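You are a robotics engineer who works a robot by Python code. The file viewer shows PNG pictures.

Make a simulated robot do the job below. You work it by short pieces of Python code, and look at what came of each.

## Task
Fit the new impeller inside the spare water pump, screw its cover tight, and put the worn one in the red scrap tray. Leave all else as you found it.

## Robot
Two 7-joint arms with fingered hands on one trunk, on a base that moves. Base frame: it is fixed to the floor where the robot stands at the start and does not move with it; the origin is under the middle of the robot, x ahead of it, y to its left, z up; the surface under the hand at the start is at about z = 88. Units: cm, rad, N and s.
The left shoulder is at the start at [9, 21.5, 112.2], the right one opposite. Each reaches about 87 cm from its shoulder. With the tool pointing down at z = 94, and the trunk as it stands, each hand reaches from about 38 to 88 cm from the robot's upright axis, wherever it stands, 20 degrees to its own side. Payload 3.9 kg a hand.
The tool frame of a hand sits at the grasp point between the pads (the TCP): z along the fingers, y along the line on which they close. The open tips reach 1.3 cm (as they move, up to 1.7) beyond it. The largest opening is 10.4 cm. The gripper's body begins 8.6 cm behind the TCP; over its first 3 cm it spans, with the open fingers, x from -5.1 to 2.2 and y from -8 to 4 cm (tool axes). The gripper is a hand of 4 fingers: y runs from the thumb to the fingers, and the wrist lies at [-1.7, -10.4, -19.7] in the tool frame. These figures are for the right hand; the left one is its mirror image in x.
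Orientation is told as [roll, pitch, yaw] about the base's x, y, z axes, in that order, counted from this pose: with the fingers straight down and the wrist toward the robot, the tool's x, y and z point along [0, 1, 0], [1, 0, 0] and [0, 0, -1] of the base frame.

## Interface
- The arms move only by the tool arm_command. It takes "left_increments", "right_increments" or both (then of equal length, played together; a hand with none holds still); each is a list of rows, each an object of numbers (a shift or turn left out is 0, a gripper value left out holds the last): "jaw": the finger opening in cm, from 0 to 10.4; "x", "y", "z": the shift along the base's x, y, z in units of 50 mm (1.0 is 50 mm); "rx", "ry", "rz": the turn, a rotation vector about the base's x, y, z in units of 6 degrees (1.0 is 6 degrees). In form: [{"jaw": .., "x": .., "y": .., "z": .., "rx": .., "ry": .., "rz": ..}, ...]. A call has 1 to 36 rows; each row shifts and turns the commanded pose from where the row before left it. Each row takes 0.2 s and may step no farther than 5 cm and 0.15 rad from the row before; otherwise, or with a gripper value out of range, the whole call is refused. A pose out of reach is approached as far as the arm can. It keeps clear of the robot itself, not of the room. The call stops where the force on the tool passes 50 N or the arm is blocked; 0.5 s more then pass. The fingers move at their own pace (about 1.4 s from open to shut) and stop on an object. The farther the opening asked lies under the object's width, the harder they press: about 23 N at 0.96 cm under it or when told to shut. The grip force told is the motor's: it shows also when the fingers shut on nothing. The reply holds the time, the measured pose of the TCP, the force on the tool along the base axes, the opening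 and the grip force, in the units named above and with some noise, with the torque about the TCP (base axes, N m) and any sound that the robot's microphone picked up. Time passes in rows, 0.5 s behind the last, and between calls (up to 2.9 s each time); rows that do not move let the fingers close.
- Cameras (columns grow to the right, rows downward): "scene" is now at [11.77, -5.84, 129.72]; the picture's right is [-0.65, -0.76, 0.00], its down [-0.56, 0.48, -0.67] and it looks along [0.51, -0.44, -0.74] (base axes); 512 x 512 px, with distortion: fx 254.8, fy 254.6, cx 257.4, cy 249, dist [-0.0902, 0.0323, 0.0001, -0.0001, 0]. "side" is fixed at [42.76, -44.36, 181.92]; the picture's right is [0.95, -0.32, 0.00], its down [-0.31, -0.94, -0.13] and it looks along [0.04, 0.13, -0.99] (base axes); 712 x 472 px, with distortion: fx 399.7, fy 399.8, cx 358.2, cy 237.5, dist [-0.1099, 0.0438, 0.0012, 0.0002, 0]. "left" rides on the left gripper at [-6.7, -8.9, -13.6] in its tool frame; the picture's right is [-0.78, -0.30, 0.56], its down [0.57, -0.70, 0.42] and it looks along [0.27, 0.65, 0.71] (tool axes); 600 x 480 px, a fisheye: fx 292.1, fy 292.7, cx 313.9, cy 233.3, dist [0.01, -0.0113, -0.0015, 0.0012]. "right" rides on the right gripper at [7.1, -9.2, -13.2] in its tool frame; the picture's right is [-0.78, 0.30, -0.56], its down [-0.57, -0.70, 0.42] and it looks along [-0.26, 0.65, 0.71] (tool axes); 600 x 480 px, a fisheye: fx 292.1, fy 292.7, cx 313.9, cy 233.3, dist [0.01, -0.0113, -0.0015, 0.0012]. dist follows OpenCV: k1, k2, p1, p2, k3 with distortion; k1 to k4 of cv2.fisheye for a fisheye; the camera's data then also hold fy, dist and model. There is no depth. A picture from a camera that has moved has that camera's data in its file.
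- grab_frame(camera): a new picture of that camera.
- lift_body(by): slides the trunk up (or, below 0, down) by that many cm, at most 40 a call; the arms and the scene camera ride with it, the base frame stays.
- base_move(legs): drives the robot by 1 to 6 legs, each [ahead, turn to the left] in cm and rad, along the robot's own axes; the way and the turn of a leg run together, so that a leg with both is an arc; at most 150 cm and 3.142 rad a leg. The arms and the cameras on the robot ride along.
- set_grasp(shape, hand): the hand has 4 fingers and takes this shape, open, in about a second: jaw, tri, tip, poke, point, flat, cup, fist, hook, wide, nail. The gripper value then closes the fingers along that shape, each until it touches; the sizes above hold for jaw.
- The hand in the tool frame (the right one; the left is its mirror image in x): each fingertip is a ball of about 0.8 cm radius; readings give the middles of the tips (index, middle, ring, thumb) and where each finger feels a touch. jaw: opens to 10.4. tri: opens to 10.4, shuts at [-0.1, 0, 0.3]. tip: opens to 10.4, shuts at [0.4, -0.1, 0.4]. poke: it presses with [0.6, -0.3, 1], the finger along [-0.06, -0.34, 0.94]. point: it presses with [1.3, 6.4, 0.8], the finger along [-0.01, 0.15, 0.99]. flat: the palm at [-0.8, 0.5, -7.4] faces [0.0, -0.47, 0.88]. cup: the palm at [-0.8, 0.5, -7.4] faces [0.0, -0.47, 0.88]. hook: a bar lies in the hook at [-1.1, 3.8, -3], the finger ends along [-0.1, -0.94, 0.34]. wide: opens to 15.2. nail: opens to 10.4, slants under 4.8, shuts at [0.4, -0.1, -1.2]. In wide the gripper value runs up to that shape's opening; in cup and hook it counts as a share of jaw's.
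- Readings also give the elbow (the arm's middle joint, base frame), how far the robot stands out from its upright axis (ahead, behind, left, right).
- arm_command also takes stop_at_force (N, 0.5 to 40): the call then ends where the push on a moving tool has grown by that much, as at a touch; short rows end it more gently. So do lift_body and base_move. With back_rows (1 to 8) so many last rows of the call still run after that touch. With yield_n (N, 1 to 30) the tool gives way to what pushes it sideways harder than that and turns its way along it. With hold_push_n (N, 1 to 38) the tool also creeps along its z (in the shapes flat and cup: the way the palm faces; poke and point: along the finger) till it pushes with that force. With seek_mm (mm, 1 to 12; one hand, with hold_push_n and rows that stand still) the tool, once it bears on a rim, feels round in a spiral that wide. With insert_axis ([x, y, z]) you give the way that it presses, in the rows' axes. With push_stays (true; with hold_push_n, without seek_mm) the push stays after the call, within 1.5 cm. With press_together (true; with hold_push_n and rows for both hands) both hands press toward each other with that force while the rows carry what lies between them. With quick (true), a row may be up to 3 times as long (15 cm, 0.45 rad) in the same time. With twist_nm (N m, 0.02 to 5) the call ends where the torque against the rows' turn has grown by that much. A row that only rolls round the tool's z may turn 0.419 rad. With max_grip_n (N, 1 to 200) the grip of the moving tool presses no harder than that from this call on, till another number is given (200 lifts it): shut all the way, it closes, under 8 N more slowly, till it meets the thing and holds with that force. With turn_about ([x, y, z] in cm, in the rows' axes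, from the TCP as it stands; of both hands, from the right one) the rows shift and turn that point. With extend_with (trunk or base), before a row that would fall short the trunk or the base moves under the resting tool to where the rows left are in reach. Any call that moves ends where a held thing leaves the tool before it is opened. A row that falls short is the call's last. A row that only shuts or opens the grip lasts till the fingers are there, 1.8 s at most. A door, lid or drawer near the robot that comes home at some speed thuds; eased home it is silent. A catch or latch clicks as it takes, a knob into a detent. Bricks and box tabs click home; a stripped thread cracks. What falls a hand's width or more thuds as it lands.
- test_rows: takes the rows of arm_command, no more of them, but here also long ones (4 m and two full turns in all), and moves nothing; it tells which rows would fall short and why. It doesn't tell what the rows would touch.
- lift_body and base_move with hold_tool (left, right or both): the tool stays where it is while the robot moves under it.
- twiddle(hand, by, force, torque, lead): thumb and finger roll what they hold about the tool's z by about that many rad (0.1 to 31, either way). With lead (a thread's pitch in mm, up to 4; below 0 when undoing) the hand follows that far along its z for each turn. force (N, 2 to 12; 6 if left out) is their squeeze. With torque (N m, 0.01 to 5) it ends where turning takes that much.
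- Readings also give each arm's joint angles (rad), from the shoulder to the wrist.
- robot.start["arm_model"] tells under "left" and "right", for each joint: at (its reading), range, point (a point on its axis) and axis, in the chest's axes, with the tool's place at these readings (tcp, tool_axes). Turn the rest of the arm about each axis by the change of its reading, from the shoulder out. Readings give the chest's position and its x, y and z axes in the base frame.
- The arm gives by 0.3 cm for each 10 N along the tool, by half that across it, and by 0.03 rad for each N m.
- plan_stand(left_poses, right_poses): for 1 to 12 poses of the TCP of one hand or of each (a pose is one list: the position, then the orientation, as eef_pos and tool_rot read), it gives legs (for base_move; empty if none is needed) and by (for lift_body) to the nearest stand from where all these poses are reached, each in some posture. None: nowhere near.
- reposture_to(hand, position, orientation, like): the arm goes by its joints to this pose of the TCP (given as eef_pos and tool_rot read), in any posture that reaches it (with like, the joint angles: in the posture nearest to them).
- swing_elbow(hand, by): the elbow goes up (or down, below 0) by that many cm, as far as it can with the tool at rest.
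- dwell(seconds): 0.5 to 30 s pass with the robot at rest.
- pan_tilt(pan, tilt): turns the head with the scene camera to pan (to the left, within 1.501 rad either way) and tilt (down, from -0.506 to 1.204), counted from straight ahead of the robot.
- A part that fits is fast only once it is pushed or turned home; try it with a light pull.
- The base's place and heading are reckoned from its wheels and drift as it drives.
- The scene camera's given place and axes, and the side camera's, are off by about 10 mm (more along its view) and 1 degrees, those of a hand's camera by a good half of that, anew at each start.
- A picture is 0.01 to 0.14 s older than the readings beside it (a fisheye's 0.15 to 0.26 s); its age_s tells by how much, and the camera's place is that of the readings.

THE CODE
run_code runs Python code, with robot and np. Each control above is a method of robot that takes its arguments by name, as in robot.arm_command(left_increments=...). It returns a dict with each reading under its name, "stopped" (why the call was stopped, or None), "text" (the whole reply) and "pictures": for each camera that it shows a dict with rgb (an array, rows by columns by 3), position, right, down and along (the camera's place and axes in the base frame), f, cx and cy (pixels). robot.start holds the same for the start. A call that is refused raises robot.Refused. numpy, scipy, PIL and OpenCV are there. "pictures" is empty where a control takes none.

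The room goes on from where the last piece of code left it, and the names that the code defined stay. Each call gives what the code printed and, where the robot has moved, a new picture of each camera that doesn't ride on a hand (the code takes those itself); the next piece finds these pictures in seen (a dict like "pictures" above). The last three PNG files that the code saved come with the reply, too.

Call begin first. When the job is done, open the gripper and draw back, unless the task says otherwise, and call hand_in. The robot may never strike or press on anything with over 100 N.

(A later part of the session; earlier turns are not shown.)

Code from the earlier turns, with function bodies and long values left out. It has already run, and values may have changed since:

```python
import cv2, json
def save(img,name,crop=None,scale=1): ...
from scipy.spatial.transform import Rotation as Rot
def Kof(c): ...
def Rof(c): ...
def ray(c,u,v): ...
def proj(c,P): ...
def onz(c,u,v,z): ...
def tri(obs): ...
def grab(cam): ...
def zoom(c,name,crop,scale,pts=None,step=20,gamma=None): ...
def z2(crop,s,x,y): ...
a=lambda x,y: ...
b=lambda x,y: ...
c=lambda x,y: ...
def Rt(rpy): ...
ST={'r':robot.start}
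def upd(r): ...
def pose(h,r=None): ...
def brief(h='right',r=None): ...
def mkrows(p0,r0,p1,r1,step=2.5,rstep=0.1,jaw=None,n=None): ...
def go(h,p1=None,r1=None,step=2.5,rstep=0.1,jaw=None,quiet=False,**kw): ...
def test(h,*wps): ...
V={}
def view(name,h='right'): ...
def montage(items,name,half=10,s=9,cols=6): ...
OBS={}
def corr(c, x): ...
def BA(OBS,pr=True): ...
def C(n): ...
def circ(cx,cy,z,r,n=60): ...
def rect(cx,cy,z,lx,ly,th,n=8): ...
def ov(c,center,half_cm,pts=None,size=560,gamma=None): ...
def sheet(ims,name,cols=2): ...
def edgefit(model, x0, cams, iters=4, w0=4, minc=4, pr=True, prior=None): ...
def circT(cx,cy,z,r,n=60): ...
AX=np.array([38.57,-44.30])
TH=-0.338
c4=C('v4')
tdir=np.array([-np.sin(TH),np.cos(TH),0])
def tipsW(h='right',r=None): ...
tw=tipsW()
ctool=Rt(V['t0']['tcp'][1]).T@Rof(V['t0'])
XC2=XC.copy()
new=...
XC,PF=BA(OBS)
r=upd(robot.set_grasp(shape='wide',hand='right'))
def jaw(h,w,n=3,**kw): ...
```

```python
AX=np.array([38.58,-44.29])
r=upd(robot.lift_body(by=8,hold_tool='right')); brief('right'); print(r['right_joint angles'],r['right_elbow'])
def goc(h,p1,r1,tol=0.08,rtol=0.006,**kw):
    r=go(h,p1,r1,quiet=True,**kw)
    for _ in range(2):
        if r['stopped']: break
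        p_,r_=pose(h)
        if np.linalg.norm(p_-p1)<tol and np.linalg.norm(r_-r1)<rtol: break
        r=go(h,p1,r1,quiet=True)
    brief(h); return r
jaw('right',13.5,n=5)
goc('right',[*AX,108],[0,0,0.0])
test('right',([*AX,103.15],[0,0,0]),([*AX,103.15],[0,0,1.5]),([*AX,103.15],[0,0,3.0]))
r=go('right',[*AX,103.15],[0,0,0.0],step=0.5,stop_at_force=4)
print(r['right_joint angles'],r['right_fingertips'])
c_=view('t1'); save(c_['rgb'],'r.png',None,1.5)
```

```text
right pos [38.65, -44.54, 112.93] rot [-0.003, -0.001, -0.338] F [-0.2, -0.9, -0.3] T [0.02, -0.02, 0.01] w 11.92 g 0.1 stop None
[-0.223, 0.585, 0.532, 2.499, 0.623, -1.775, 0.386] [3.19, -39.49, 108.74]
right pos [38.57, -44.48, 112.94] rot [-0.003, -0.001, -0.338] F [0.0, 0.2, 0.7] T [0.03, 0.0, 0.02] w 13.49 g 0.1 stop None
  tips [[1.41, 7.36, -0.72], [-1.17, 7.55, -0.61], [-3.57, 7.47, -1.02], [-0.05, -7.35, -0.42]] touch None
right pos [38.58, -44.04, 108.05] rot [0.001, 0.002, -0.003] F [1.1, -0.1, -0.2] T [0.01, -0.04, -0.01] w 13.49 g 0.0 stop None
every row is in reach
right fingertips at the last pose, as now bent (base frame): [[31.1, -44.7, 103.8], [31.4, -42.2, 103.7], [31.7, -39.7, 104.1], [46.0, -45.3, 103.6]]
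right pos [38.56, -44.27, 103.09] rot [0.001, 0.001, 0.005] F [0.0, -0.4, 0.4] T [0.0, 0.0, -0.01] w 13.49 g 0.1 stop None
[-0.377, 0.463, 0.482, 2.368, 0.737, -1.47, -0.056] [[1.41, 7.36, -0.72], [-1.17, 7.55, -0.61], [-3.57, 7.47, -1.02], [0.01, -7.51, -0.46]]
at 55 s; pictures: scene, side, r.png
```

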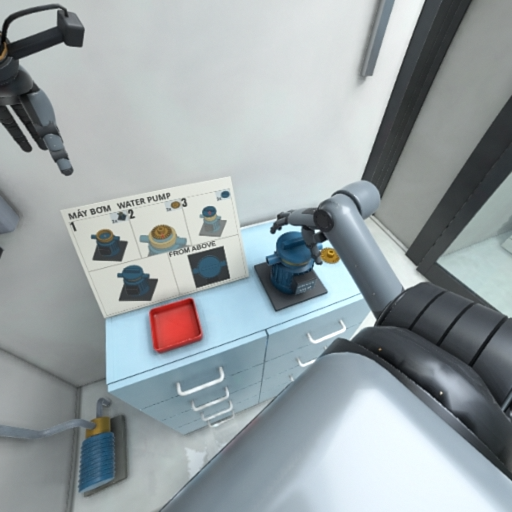

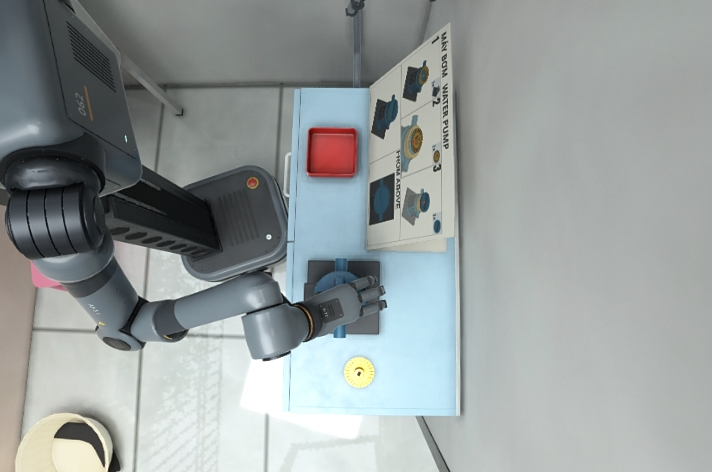

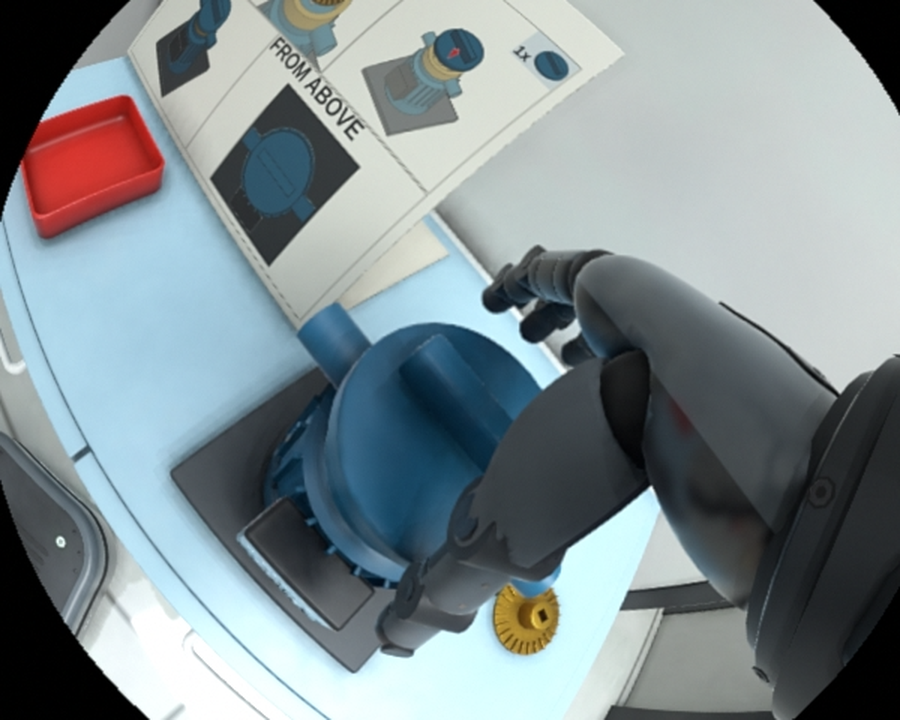

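```python
jaw('right',11.0,n=4)
r=jaw('right',8.5,n=6); print(r['text'])
c_=view('t2'); save(c_['rgb'],'r.png',None,1.5)
```

```text
right pos [38.58, -44.3, 103.1] rot [-0.001, 0.001, 0.006] F [-0.4, -0.6, 0.0] T [0.04, -0.01, 0.02] w 11.01 g 0.0 stop None
  tips [[1.31, 6.22, 0.1], [-1.13, 6.35, 0.3], [-3.47, 6.33, -0.13], [0.01, -6.26, -0.19]] touch None
right pos [38.64, -44.37, 103.28] rot [-0.001, 0.015, 0.005] F [-0.5, 1.3, 4.5] T [0.02, 0.43, -0.03] w 9.6 g 23.2 stop None
  tips [[1.23, 5.66, 0.28], [-1.1, 5.54, 0.4], [-3.4, 4.94, 0.06], [-0.14, -6.02, 0.08]] touch [[1.03, 5.0, -0.2], [-1.09, 5.03, 0.39], None, [-0.05, -5.29, -0.21]]
time_s: 58.8
left_eef_pos: [60.33, -6.32, 132.74]
left_tool_rot: [0.0, 0.0, 0.0]
left_ft_force: [-0.2, -0.4, 0.9]
left_mean force: [-0.01, -0.11, 0.04]
left_wrist_torque: [-0.01, -0.01, -0.01]
left_width: 10.38
left_grip_force: 0.0
left_shape: jaw
left_fingertips: [[-1.23, 5.85, 0.23], [1.11, 6.02, 0.34], [3.55, 6.1, -0.05], [0.01, -5.97, 0.09]]
left_joint angles: [1.857, 0.641, -1.169, 1.241, -1.834, 1.522, -2.15]
left_elbow: [35.74, 25.68, 144.65]
right_eef_pos: [38.64, -44.37, 103.28]
right_tool_rot: [-0.001, 0.015, 0.005]
right_ft_force: [-0.5, 1.3, 4.5]
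right_mean force: [-1.01, 0.45, 2.78]
right_wrist_torque: [0.02, 0.43, -0.03]
right_width: 9.6
right_grip_force: 23.2
right_shape: wide
right_fingertips: [[1.23, 5.66, 0.28], [-1.1, 5.54, 0.4], [-3.4, 4.94, 0.06], [-0.14, -6.02, 0.08]]
right_touch: [[1.03, 5.0, -0.2], [-1.09, 5.03, 0.39], -, [-0.05, -5.29, -0.21]]
right_joint angles: [-0.37, 0.473, 0.482, 2.367, 0.74, -1.487, -0.049]
right_elbow: [-1.57, -36.48, 107.43]
right joints allow a turn about the tool's z of: [2.094, -3.665]
trunk travel left (down, up): [-77.0, 17.0]
robot x, y, heading: [0.03, -0.2, -0.001]
stands out: [68.0, 23.5, 32.7, 49.5]
chest position: [0.0, -0.03, 131.48]
chest axes: [[1.0, 0.0002, 0.0002], [-0.0002, 1.0, -0.0004], [-0.0002, 0.0004, 1.0]]
head pan, tilt: [-0.71, 0.834]
at 59 s; pictures: scene, side, r.png
```

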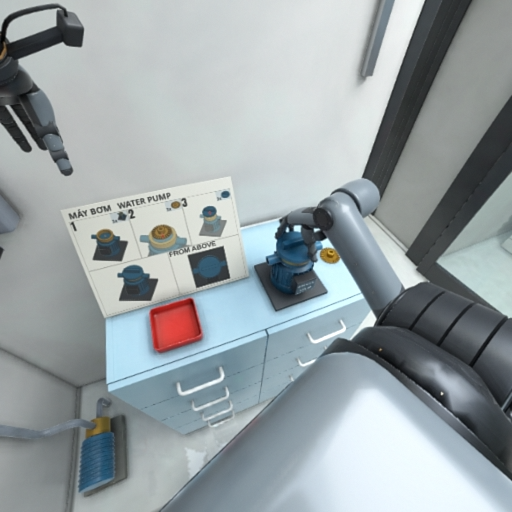

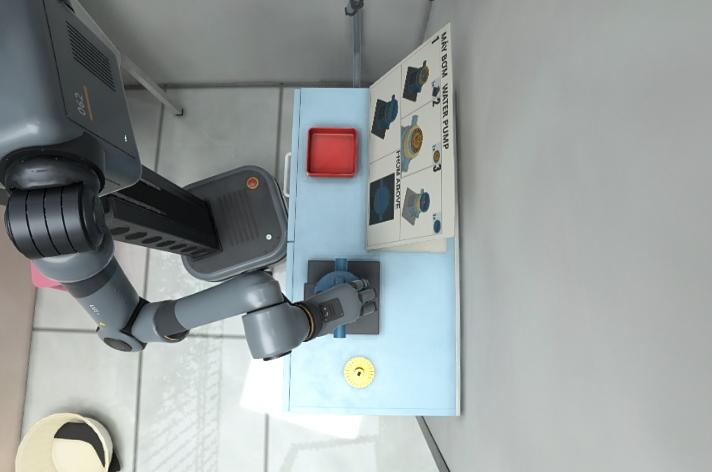

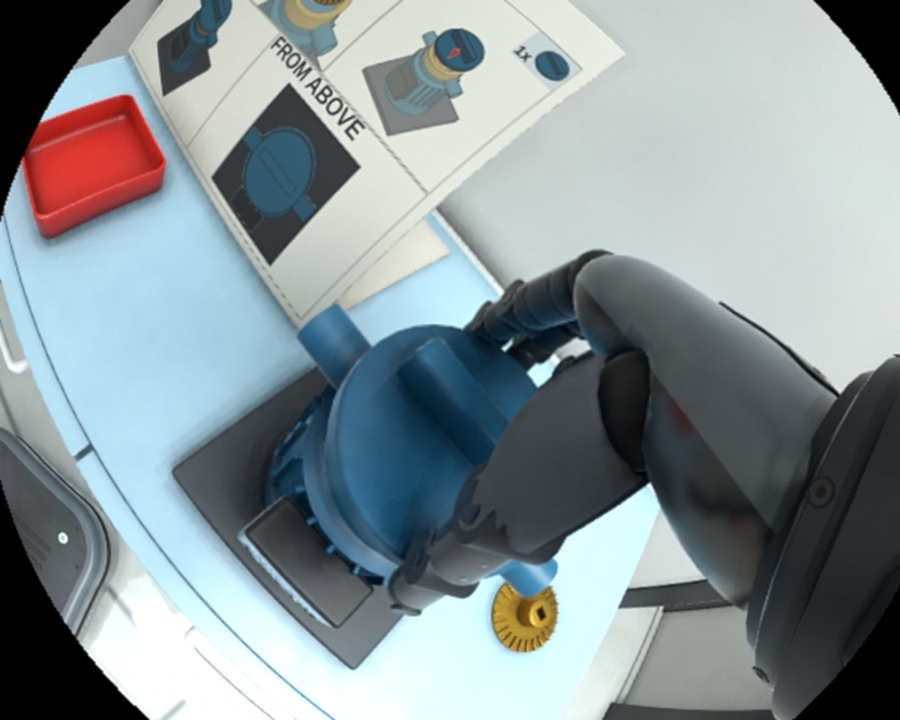

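```python
import re
def extra(r):
    L=[l for l in r['text'].split('\n') if not re.match(r'(left_|right_|time_s|trunk|robot x|stands|chest|head pan|right joints allow|left joints allow)',l)]
    if L: print('   >>',' | '.join(L))
def turn(h,ang,step=0.05,dz=0,**kw):
    n=int(np.ceil(abs(ang)/step)); row={'rz':float(np.degrees(ang)/n/6),'z':float(dz/n/5)}
    r=upd(robot.arm_command(**{h+'_increments':[row]*n},**kw)); brief(h); extra(r); return r
def plate_check(c):
    P=np.vstack([rect(38.57,-44.32,88.8,17,17,TH)]); return ov(c,[*AX,92],14,P)
for i in range(4):
    r=turn('right',0.04,step=0.02,twist_nm=1.0)
    if r['stopped']: break
print(r['right_touch'])
c_=view('t3'); sheet([plate_check(C('t2')),plate_check(C('t3'))],'a.png')
```

```text
right pos [38.65, -44.42, 103.39] rot [-0.003, 0.014, 0.037] F [0.3, -0.9, 5.2] T [0.03, 0.46, -0.32] w 9.68 g 23.3 stop None
right pos [38.71, -44.35, 103.24] rot [-0.001, 0.012, 0.061] F [1.0, -3.0, 5.5] T [0.04, 0.46, -0.66] w 9.65 g 23.2 stop None
right pos [38.73, -44.32, 103.28] rot [-0.004, 0.017, 0.101] F [-0.4, -0.5, 5.3] T [-0.03, 0.5, -0.65] w 9.5 g 22.7 stop None
right pos [38.57, -44.54, 103.44] rot [-0.003, 0.015, 0.139] F [1.1, -2.3, 4.5] T [-0.07, 0.55, -0.66] w 9.53 g 22.8 stop None
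[[1.14, 5.11, -0.19], [-0.98, 5.03, 0.27], None, [0.14, -5.38, -0.13]]
at 63 s; pictures: scene, side, a.png
```

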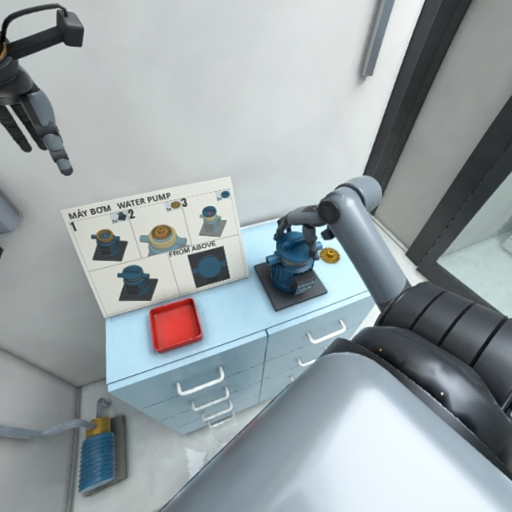

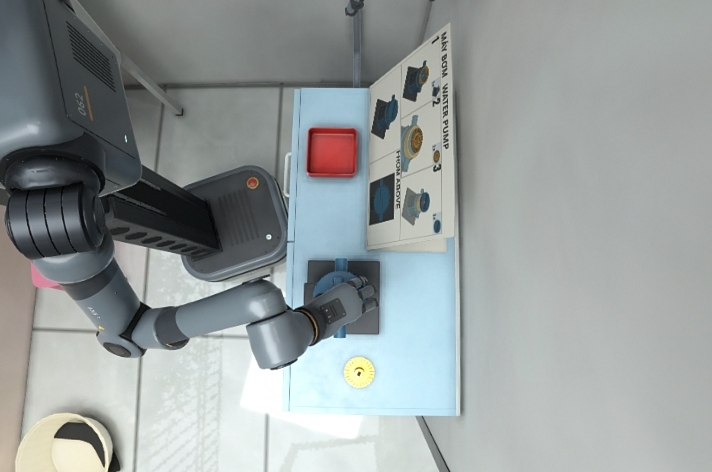

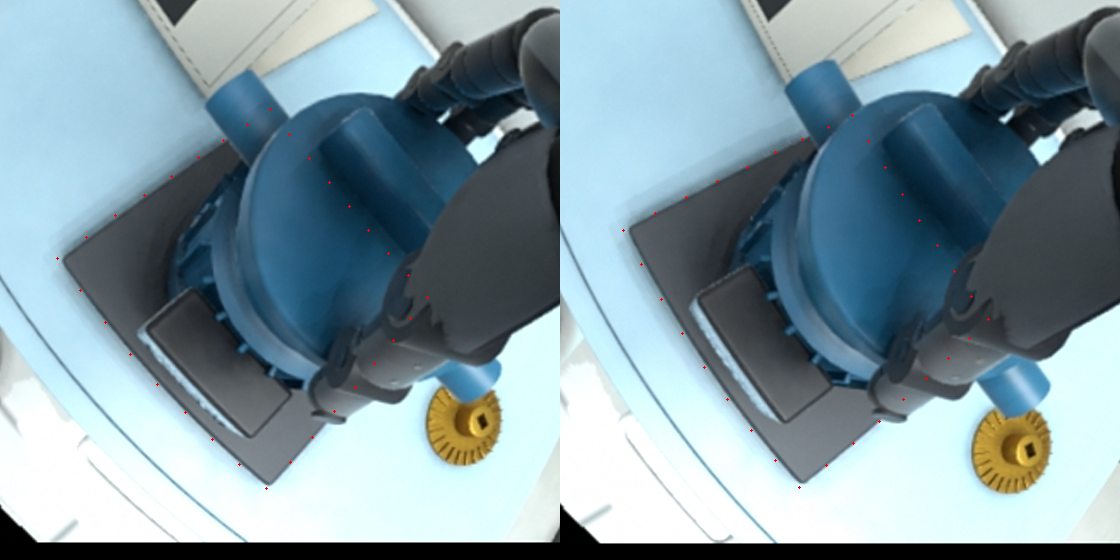

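```python
for i in range(5):
    r=turn('right',0.3,step=0.05,twist_nm=0.8)
    if r['stopped']: break
print(r['right_touch'],r['right_joint angles'])
c_=view('t4'); sheet([plate_check(C('t4'))],'a.png',1)
```

```text
right pos [38.59, -44.25, 103.27] rot [-0.005, 0.009, 0.456] F [-1.1, -0.2, 4.8] T [-0.23, 0.49, -0.21] w 9.6 g 23.1 stop None
right pos [38.64, -44.27, 103.28] rot [-0.003, 0.013, 0.752] F [0.0, -0.2, 6.3] T [-0.29, 0.33, -0.06] w 9.6 g 22.8 stop None
right pos [38.76, -44.18, 103.44] rot [-0.001, 0.014, 1.06] F [0.5, -1.0, 6.1] T [-0.36, 0.22, -0.1] w 9.57 g 23.3 stop None
right pos [38.79, -44.13, 103.47] rot [-0.003, 0.014, 1.357] F [1.0, 2.3, 6.9] T [-0.32, 0.12, -0.12] w 9.58 g 23.3 stop None
right pos [38.7, -44.22, 103.36] rot [-0.004, 0.013, 1.653] F [1.5, 1.8, 6.5] T [-0.3, -0.06, -0.09] w 9.62 g 22.8 stop None
[[1.08, 5.2, -0.15], [-0.98, 4.96, 0.34], None, [0.11, -5.15, -0.07]] [-0.169, 1.166, 0.297, 1.831, 1.855, -1.738, -1.454]
at 72 s; pictures: scene, side, a.png
```

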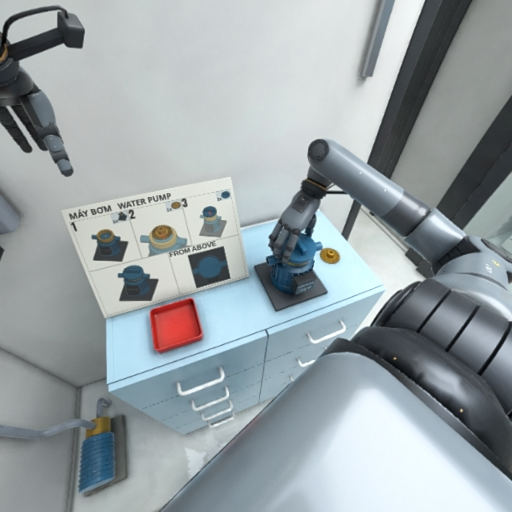

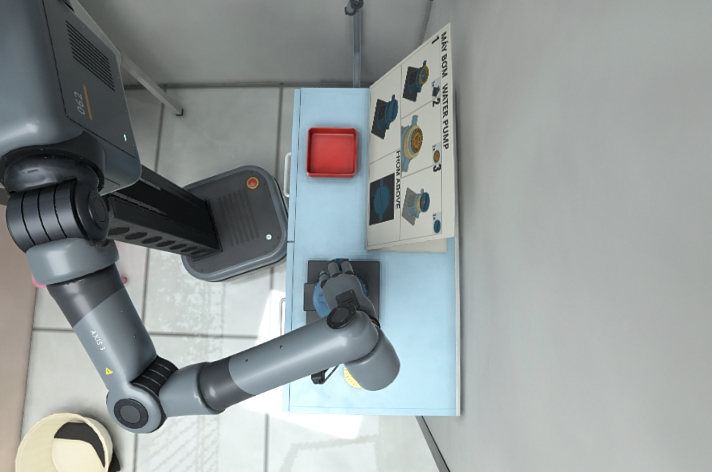

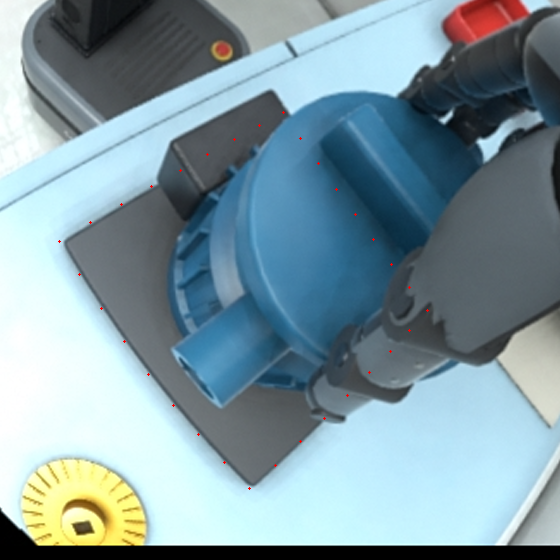

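```python
for i in range(3):
    r=turn('right',0.3,step=0.05,dz=0.03,twist_nm=0.6)
    if r['stopped']: break
print(r['right_touch'],r['right_joint angles'])
r=upd(robot.dwell(seconds=1)); print(r['right_mean force'])
# light pull test
for i in range(3):
    r=upd(robot.arm_command(right_increments=[{'z':0.03},{},{},{}])); brief(); print(r['right_mean force'])
```

```text
right pos [38.69, -44.18, 103.37] rot [-0.004, 0.011, 1.954] F [-0.3, 2.6, 5.8] T [-0.39, -0.15, -0.09] w 9.61 g 23.1 stop None
right pos [38.65, -44.12, 103.47] rot [0.001, 0.013, 2.252] F [-2.1, 4.7, 5.2] T [-0.29, -0.2, -0.13] w 9.58 g 22.8 stop None
right pos [38.7, -43.96, 103.51] rot [-0.002, 0.009, 2.552] F [-2.0, 3.0, 3.1] T [-0.28, -0.38, -0.09] w 9.6 g 22.8 stop None
[[1.11, 5.17, -0.13], [-1.02, 5.04, 0.33], None, [0.02, -5.17, -0.09]] [0.305, 1.497, -0.417, 1.758, 1.997, -1.854, -2.204]
[-2.32, 4.17, 3.41]
right pos [38.72, -43.96, 103.55] rot [-0.004, 0.01, 2.554] F [-1.7, 4.1, 1.9] T [-0.25, -0.28, -0.04] w 9.65 g 23.1 stop None
[-2.3, 5.02, 1.55]
right pos [38.71, -43.97, 103.56] rot [-0.004, 0.01, 2.554] F [-2.9, 6.0, 0.1] T [-0.23, -0.32, -0.05] w 9.65 g 22.3 stop None
[-2.0, 5.88, -0.44]
right pos [38.8, -44.14, 103.63] rot [-0.005, 0.01, 2.557] F [-2.7, 5.5, -4.6] T [-0.22, -0.33, 0.0] w 9.67 g 23.5 stop None
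[-2.64, 5.64, -4.22]
at 82 s; pictures: scene, side
```

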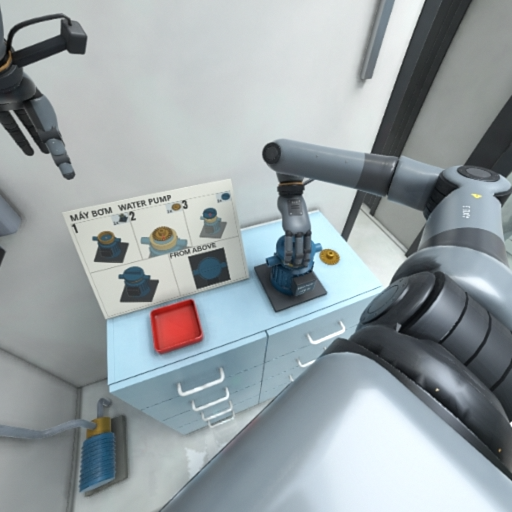

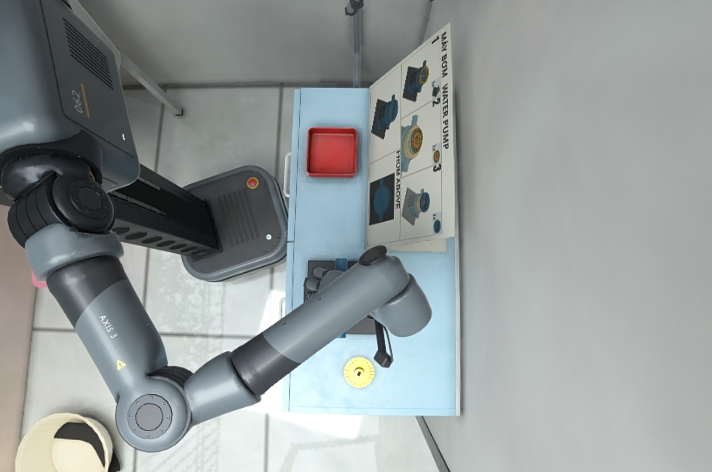

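```python
upd(robot.arm_command(right_increments=[{'z':-0.07},{}]))
jaw('right',13.5,n=6)
go('right',[*AX,104.5],None)
go('right',[*AX,104.5],[0,0,-0.3],rstep=0.12)
goc('right',[*AX,103.3],[0,0,-0.3])
c_=view('t5')
jaw('right',11.0,n=4); r=jaw('right',8.5,n=6)
sheet([plate_check(C('t5'))],'a.png',1)
```

```text
right pos [38.73, -44.28, 103.48] rot [-0.005, 0.011, 2.557] F [0.1, 0.1, -0.2] T [0.0, 0.0, 0.04] w 13.49 g 0.1 stop None
  tips [[1.4, 7.38, -0.75], [-1.18, 7.52, -0.63], [-3.64, 7.49, -1.04], [0.04, -7.74, -0.72]] touch None
right pos [38.63, -44.31, 104.39] rot [-0.002, 0.003, 2.558] F [0.0, -0.5, 0.2] T [-0.03, 0.01, 0.0] w 13.49 g 0.0 stop None
right pos [38.67, -44.31, 104.44] rot [0.003, -0.007, -0.297] F [-0.2, -0.5, -0.5] T [0.02, -0.03, 0.02] w 13.49 g 0.1 stop None
right pos [38.67, -44.36, 103.32] rot [0.004, -0.004, -0.307] F [-0.2, 0.2, 0.2] T [0.01, -0.02, -0.01] w 13.49 g 0.1 stop None
right pos [38.68, -44.36, 103.32] rot [0.004, -0.004, -0.307] F [0.2, 0.1, 0.6] T [-0.01, 0.01, 0.04] w 11.21 g 0.1 stop None
  tips [[1.29, 6.22, 0.03], [-1.12, 6.28, 0.22], [-3.49, 6.25, -0.1], [0.02, -6.34, -0.16]] touch None
right pos [38.65, -44.21, 103.58] rot [0.005, 0.002, -0.31] F [-1.8, 0.6, 4.6] T [0.11, 0.22, -0.01] w 10.03 g 23.2 stop None
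  tips [[1.23, 5.69, 0.29], [-1.15, 5.59, 0.38], [-3.5, 4.85, 0.09], [-0.11, -5.81, 0.12]] touch [[1.18, 5.08, -0.1], [-1.0, 5.11, 0.25], None, [-0.04, -5.25, -0.12]]
at 97 s; pictures: scene, side, a.png
```

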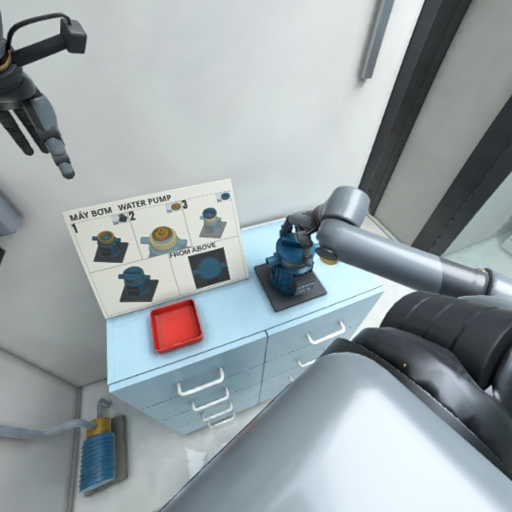

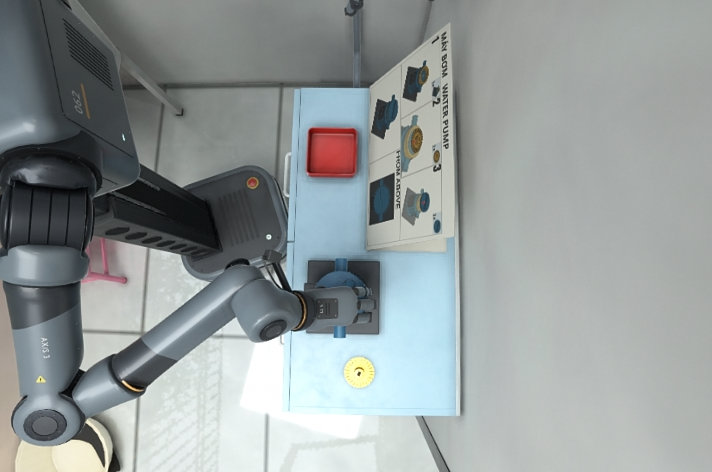

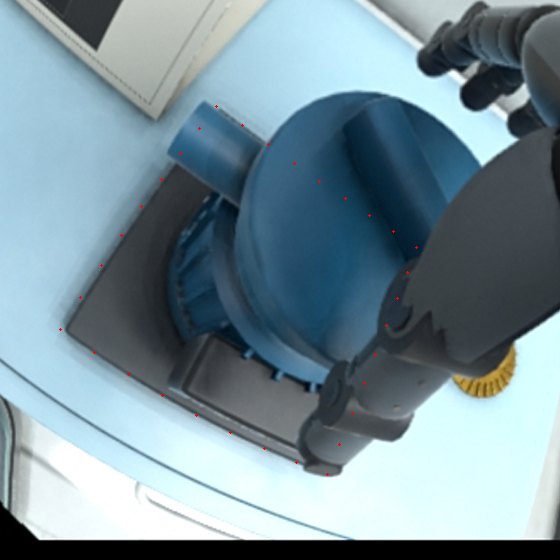

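```python
r=upd(robot.arm_command(right_increments=[{'z':0.04},{'z':0.04},{},{},{}])); brief(); print(r['right_mean force'])
z0=pose('right')[0][2]
for i in range(9):
    r=turn('right',0.3,step=0.06,dz=0.02,twist_nm=0.6)
    if r['stopped']: break
r=upd(robot.dwell(seconds=1)); print(r['right_mean force'],r['right_touch'])
```

```text
right pos [38.59, -44.33, 103.58] rot [0.005, 0.002, -0.306] F [-1.7, 0.9, -2.9] T [0.1, 0.24, 0.08] w 10.04 g 23.6 stop None
[-2.17, 1.34, -2.37]
right pos [38.65, -44.37, 103.7] rot [0.001, 0.007, -0.01] F [-2.2, 0.7, -1.7] T [0.03, 0.27, -0.06] w 10.03 g 23.1 stop None
right pos [38.69, -44.37, 103.74] rot [0.004, 0.005, 0.297] F [-0.6, 0.0, -1.7] T [-0.06, 0.32, -0.09] w 10.04 g 23.2 stop None
right pos [38.68, -44.3, 103.72] rot [0.004, 0.006, 0.594] F [-0.7, 0.6, -1.0] T [-0.14, 0.29, -0.07] w 10.03 g 22.6 stop None
right pos [38.68, -44.3, 103.82] rot [0.004, 0.007, 0.897] F [-0.7, 0.7, 0.1] T [-0.21, 0.25, -0.05] w 9.98 g 23.0 stop None
right pos [38.69, -44.27, 103.84] rot [0.005, 0.008, 1.198] F [0.6, 1.2, -0.3] T [-0.31, 0.12, -0.07] w 9.92 g 22.8 stop None
right pos [38.68, -44.25, 103.87] rot [0.002, 0.007, 1.493] F [0.6, 2.4, 0.7] T [-0.3, 0.03, -0.09] w 9.9 g 22.7 stop None
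right pos [38.77, -44.32, 103.86] rot [0.008, 0.007, 1.795] F [0.7, 3.2, 0.2] T [-0.29, -0.04, -0.07] w 9.9 g 23.0 stop None
right pos [38.76, -44.3, 103.88] rot [0.009, 0.001, 2.094] F [0.7, 5.4, 0.8] T [-0.28, -0.14, -0.04] w 9.91 g 23.4 stop None
right pos [38.75, -44.23, 103.97] rot [0.003, 0.004, 2.395] F [0.8, 5.4, 0.5] T [-0.11, -0.13, -0.07] w 9.95 g 22.9 stop None
[0.18, 4.92, 1.38] [[1.18, 5.23, 0.15], [-1.01, 5.18, 0.41], None, [0.1, -5.14, 0.15]]
at 112 s; pictures: scene, side
```

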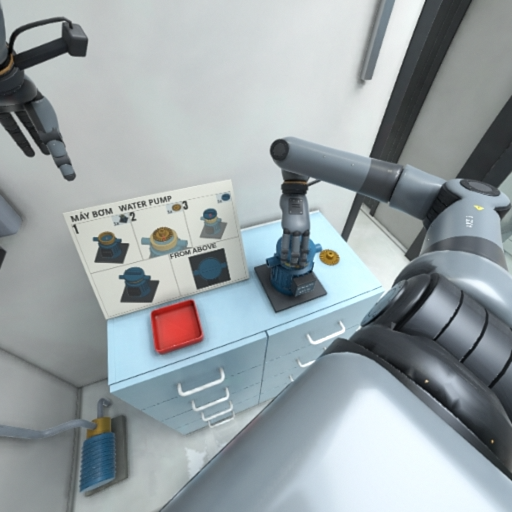

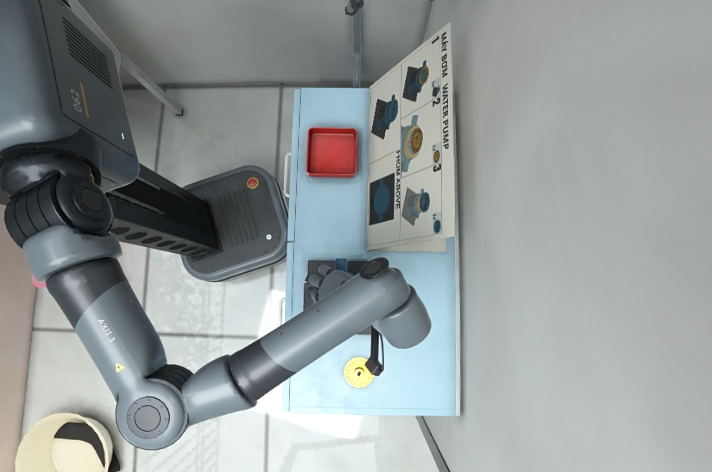

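```python
for i in range(4):
    r=upd(robot.arm_command(right_increments=[{'z':0.025},{},{},{}])); brief(); print(r['right_mean force']); extra(r)
    if r['right_mean force'][2]<-5: break
```

```text
right pos [38.74, -44.22, 104.0] rot [0.004, 0.005, 2.396] F [-0.7, 5.0, -0.3] T [-0.15, -0.15, -0.05] w 9.87 g 22.9 stop None
[0.23, 5.48, -0.2]
right pos [38.64, -44.14, 103.93] rot [0.004, 0.005, 2.396] F [0.5, 5.7, -1.7] T [-0.14, -0.16, -0.05] w 9.93 g 22.8 stop None
[-0.02, 5.7, -2.28]
right pos [38.46, -44.17, 104.07] rot [0.004, 0.005, 2.396] F [-0.1, 6.1, -3.4] T [-0.09, -0.16, -0.07] w 9.93 g 22.5 stop None
[0.06, 5.8, -3.32]
right pos [38.72, -44.24, 104.17] rot [0.004, 0.005, 2.396] F [1.0, 5.9, -3.1] T [-0.14, -0.13, 0.0] w 9.94 g 22.9 stop None
[0.2, 5.67, -3.76]
at 117 s; pictures: scene, side
```

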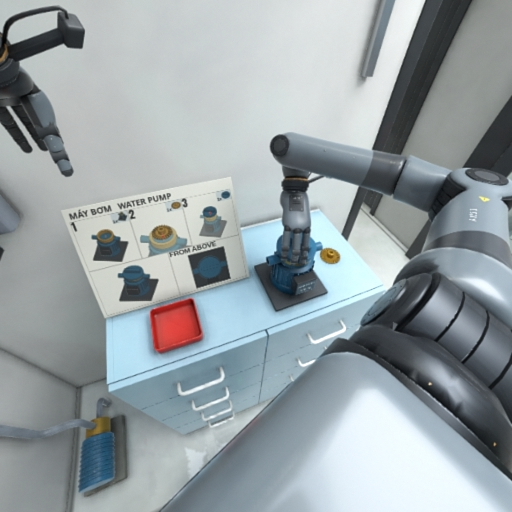

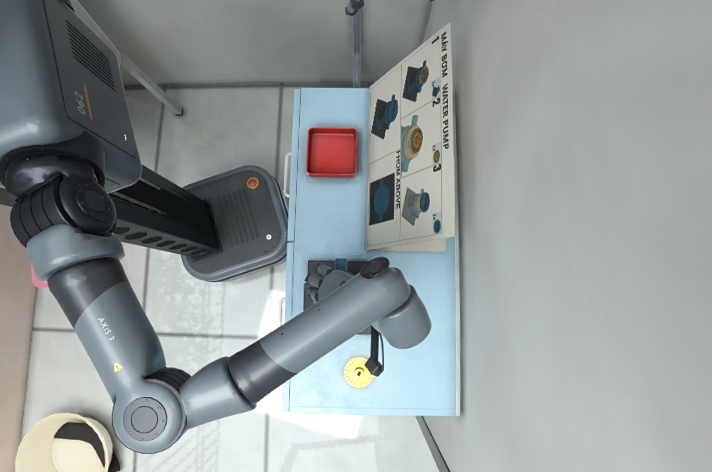

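```python
print(r['right_touch'])
r=upd(robot.arm_command(right_increments=[{'y':0.025},{},{},{}])); brief(); print(r['right_mean force'],r['right_touch'])
for i in range(3):
    r=upd(robot.arm_command(right_increments=[{'z':0.025},{},{},{}])); brief(); print(r['right_mean force'],r['right_touch']); extra(r)
    if r['right_mean force'][2]<-5.5: break
c_=view('t6'); sheet([plate_check(C('t6'))],'a.png',1)
```

```text
[[1.16, 5.23, 0.34], [-1.02, 5.11, 0.41], None, [0.08, -5.23, 0.4]]
right pos [38.57, -44.07, 104.35] rot [0.006, 0.008, 2.396] F [-2.7, 4.7, 6.8] T [-0.29, -0.25, -0.02] w 9.82 g 21.1 stop None
[-1.87, 4.63, -0.13] [[1.1, 5.01, 0.67], [-1.0, 5.03, 0.6], None, [-0.02, -5.26, 0.69]]
right pos [38.59, -44.26, 104.92] rot [0.003, 0.005, 2.395] F [-0.3, 1.2, 12.5] T [-0.07, -0.05, 0.01] w 8.64 g 5.0 stop None
[-0.94, 0.96, 13.01] [[1.12, 4.69, 1.08], [-1.04, 4.84, 1.14], None, [0.17, -4.77, 1.01]]
right pos [38.6, -44.26, 104.94] rot [0.006, 0.003, 2.396] F [-2.1, 0.0, 10.5] T [-0.06, -0.05, -0.03] w 8.7 g 4.8 stop None
[-1.38, 0.8, 10.66] [[1.07, 4.73, 1.04], [-0.9, 5.01, 1.15], None, [0.07, -4.75, 1.13]]
right pos [38.58, -44.23, 104.96] rot [0.006, 0.001, 2.396] F [-0.2, 0.6, 5.0] T [-0.07, 0.01, -0.05] w 8.65 g 4.9 stop None
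[-0.86, 0.75, 7.22] [[1.07, 4.71, 1.09], [-0.94, 5.03, 1.16], None, [0.09, -4.71, 1.11]]
at 122 s; pictures: scene, side, a.png
```

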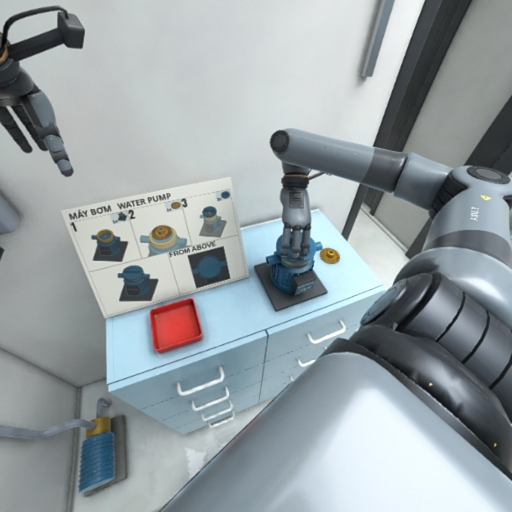

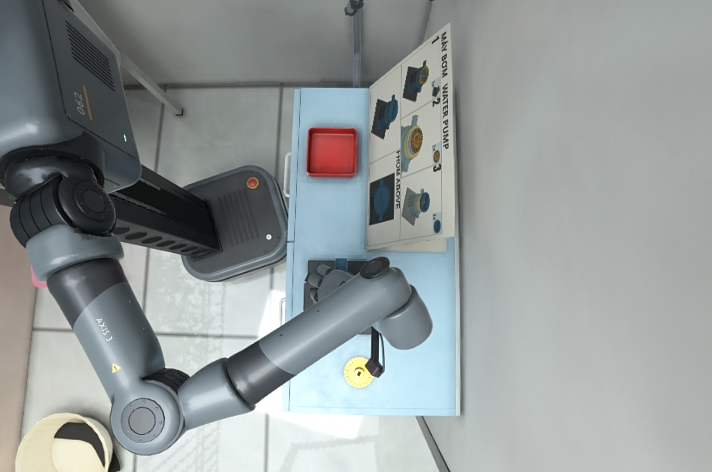

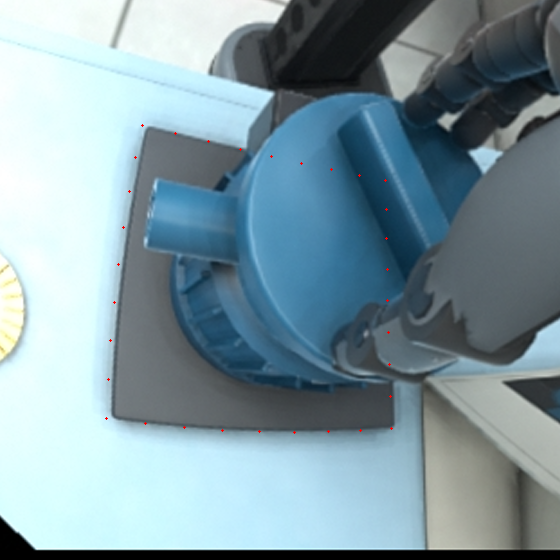

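```python
go('right',[*AX,106.5],None,step=0.5,jaw=10.0)
go('right',[*AX,111],None)
upd(robot.set_grasp(shape='jaw',hand='right'))
go('right',[*AX,111],[0,0,0.5],rstep=0.12); view('w1')
go('right',[*AX,111],[0,0,-1.37],rstep=0.12); view('w2')
print(ST['r']['right_joint angles'])
def barpts(th,z=103.87): return np.vstack([circ(*AX,z,5.23),rect(*AX,z+1.6,1.4,8,th)])
sheet([ov(C(n),[*AX,104],7,barpts(-1.37)) for n in ['w1','w2']],'a.png')
```

```text
right pos [38.57, -44.37, 106.25] rot [0.006, -0.002, 2.395] F [0.2, 0.4, -0.3] T [-0.02, 0.05, -0.02] w 10.2 g 0.0 stop None
right pos [38.65, -44.19, 110.8] rot [0.006, 0.0, 2.395] F [-0.5, 0.6, -0.6] T [-0.03, -0.02, -0.03] w 10.18 g 0.0 stop None
right pos [38.63, -44.0, 110.94] rot [0.003, 0.001, 0.498] F [0.2, 0.0, -0.1] T [0.04, 0.05, -0.02] w 9.64 g 0.0 stop None
right pos [38.77, -44.32, 110.83] rot [0.003, -0.003, -0.379] F [-0.8, -0.1, 0.4] T [0.0, 0.0, -0.03] w 9.64 g 0.1 stop None
[0.412, 2.555, -1.175, 2.512, 0.454, -0.267, 1.859]
at 133 s; pictures: scene, side, a.png
```

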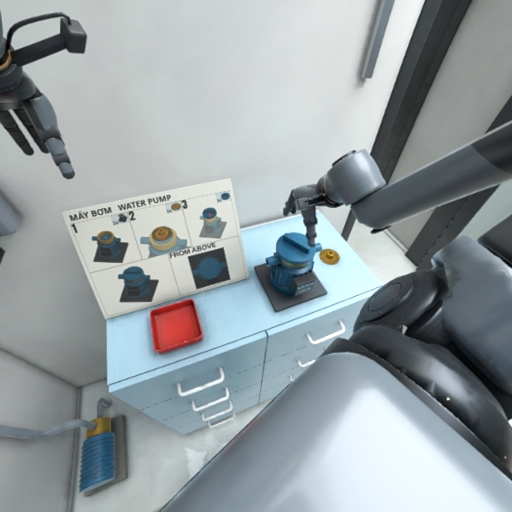

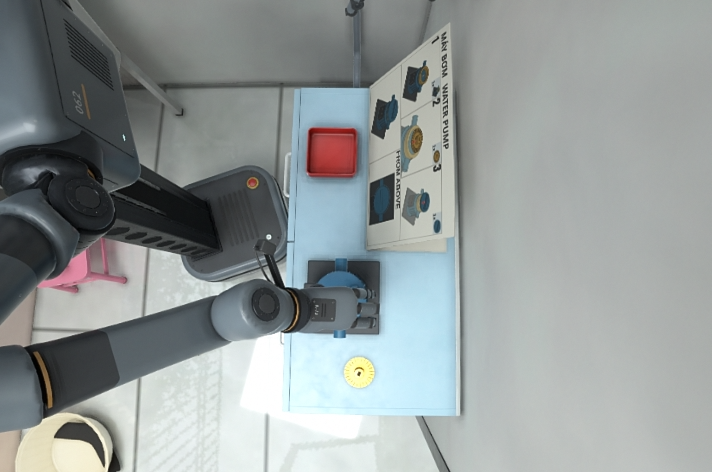

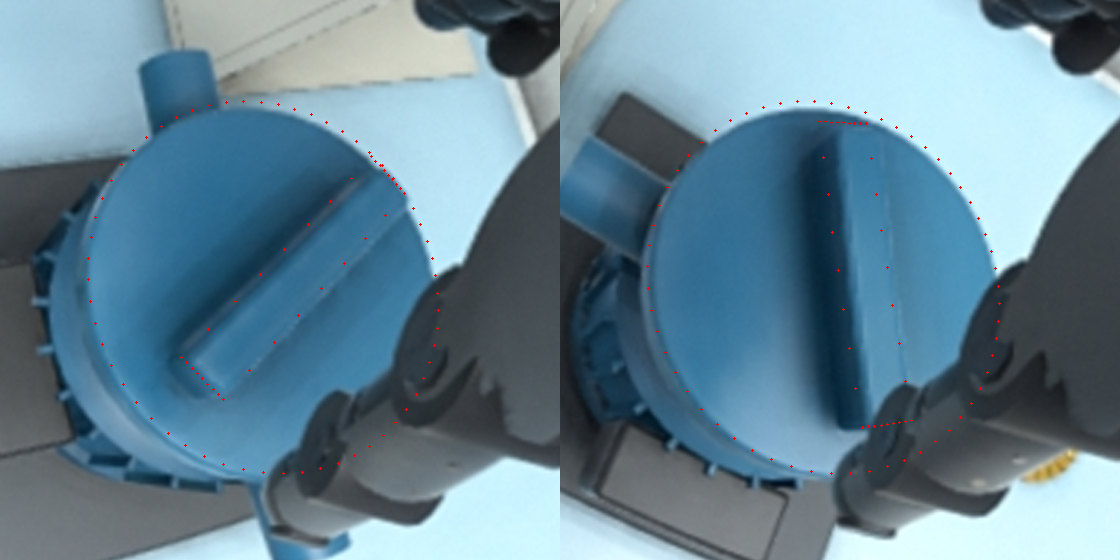

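```python
print(ST['r']['text'][-700:])
xc=edgefit(lambda x,i:circT(*x,5.23),[38.57,-44.32,103.8],[C(n) for n in ['w1','w2']],w0=4,iters=5)
r=upd(robot.swing_elbow(hand='right',by=-40)); brief(); print(r['right_joint angles'],r['right_elbow']); extra(r)
test('right',([*AX,111],[0,0,-1.4]),([*AX,105.3],[0,0,-1.4]),([*AX,105.3],[0,0,0]),([*AX,105.3],[0,0,1.8]))
```

```text
, 110.84]
right_tool_rot: [0.003, -0.003, -0.377]
right_ft_force: [-0.2, -0.2, -0.7]
right_mean force: [-0.2, -0.02, -0.1]
right_wrist_torque: [-0.02, 0.03, -0.02]
right_width: 9.64
right_grip_force: 0.1
right_shape: jaw
right_fingertips: [[1.18, 5.7, 0.29], [-1.1, 5.99, 0.35], [-3.53, 5.96, 0.11], [-0.05, -5.98, 0.09]]
right_joint angles: [0.412, 2.555, -1.175, 2.512, 0.454, -0.267, 1.859]
right_elbow: [2.25, -40.84, 153.98]
trunk travel left (down, up): [-77.4, 16.6]
robot x, y, heading: [0.03, -0.2, -0.001]
stands out: [68.0, 23.5, 32.7, 51.1]
chest position: [-0.04, -0.08, 132.09]
chest axes: [[1.0, 0.0, -0.0001], [0.0, 1.0, 0.0002], [0.0001, -0.0002, 1.0]]
head pan, tilt: [-0.71, 0.834]
fit [38.543, -44.399, 103.65] med 0.47 n 86
right pos [38.76, -44.32, 110.84] rot [0.003, -0.003, -0.377] F [0.4, 0.4, -0.5] T [0.0, 0.02, 0.02] w 9.64 g 0.0 stop None
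[0.412, 2.555, -1.175, 2.512, 0.454, -0.267, 1.859] [2.25, -40.84, 153.98]
   >> right hand out of reach, approached as far as the arm can: row 1
right hand would fall short: row 1, 2, 3 (row 1: joint 2, 4 at its end (1 is at the shoulder); short by 0.5 cm and 0.977 rad; another posture of the arm reaches the last pose; with extend_with the robot looks for a place from which the rows are in reach)
right fingertips at the last pose, as now bent (base frame): [[36.1, -39.1, 105.0], [38.2, -38.2, 104.9], [40.6, -37.7, 105.2], [39.9, -50.2, 105.3]]
at 136 s; pictures: scene, side
```

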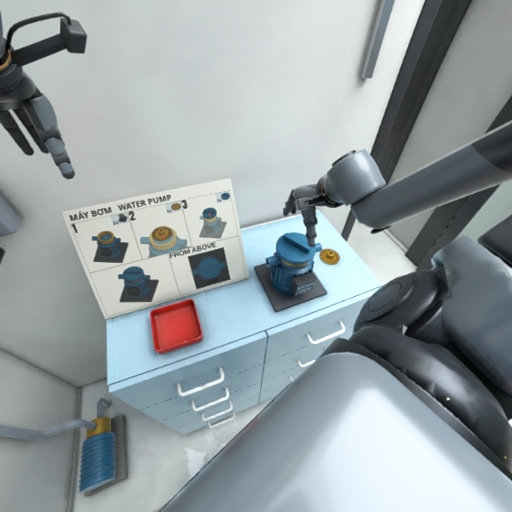

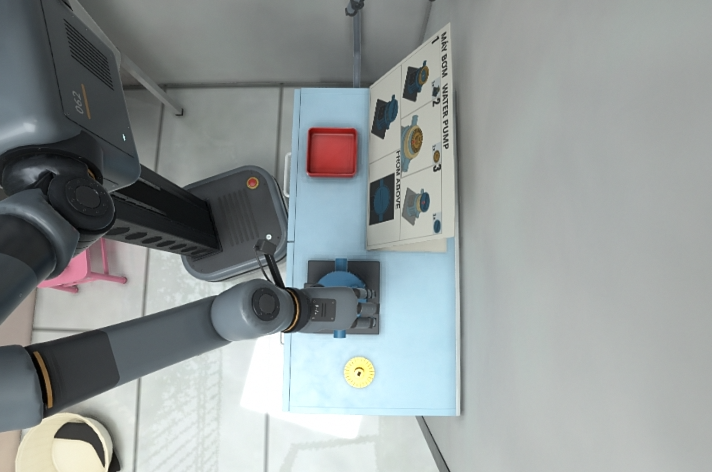

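```python
go('right',[42,-52,114],[0,0,0.3])
print(ST['r']['right_joint angles'],ST['r']['right_elbow'])
r=upd(robot.swing_elbow(hand='right',by=-45)); brief(); print(r['right_joint angles'],r['right_elbow']); extra(r)
AM=robot.start['arm_model']['right']
def FK(q,AM=AM):
    R=np.eye(3); t=np.zeros(3); pts=[]
    for i in range(7):
        p_=np.array(AM['point'][i]); a_=np.array(AM['axis'][i]); a_=a_/np.linalg.norm(a_)
        pts.append(R@p_+t)
        Ri=Rot.from_rotvec(a_*(q[i]-AM['at'][i])).as_matrix()
        t=R@(p_-Ri@p_)+t; R=R@Ri
    return R@np.array(AM['tcp'])+t, R@np.array(AM['tool_axes']).T, np.array(pts)
print(FK(r['right_joint angles'])[0]+r['chest position'], FK(r['right_joint angles'])[2][3]+r['chest position'])
```

```text
right pos [42.06, -52.03, 113.86] rot [-0.001, 0.002, 0.3] F [1.1, 0.4, 0.2] T [-0.01, -0.02, -0.02] w 9.64 g 0.1 stop None
[0.195, 2.428, -1.063, 1.932, 0.276, 0.55, 1.503] [6.47, -43.11, 152.35]
Traceback (most recent call last):
  File "code25", line 4, in <module>
    r=upd(robot.swing_elbow(hand='right',by=-45)); brief(); print(r['right_joint angles'],r['right_elbow']); extra(r)
          ~~~~~~~~~~~~~~~~~^^^^^^^^^^^^^^^^^^^^^
Refused: -45 is not a number from -40 to 40
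at 140 s; pictures: scene, side
```

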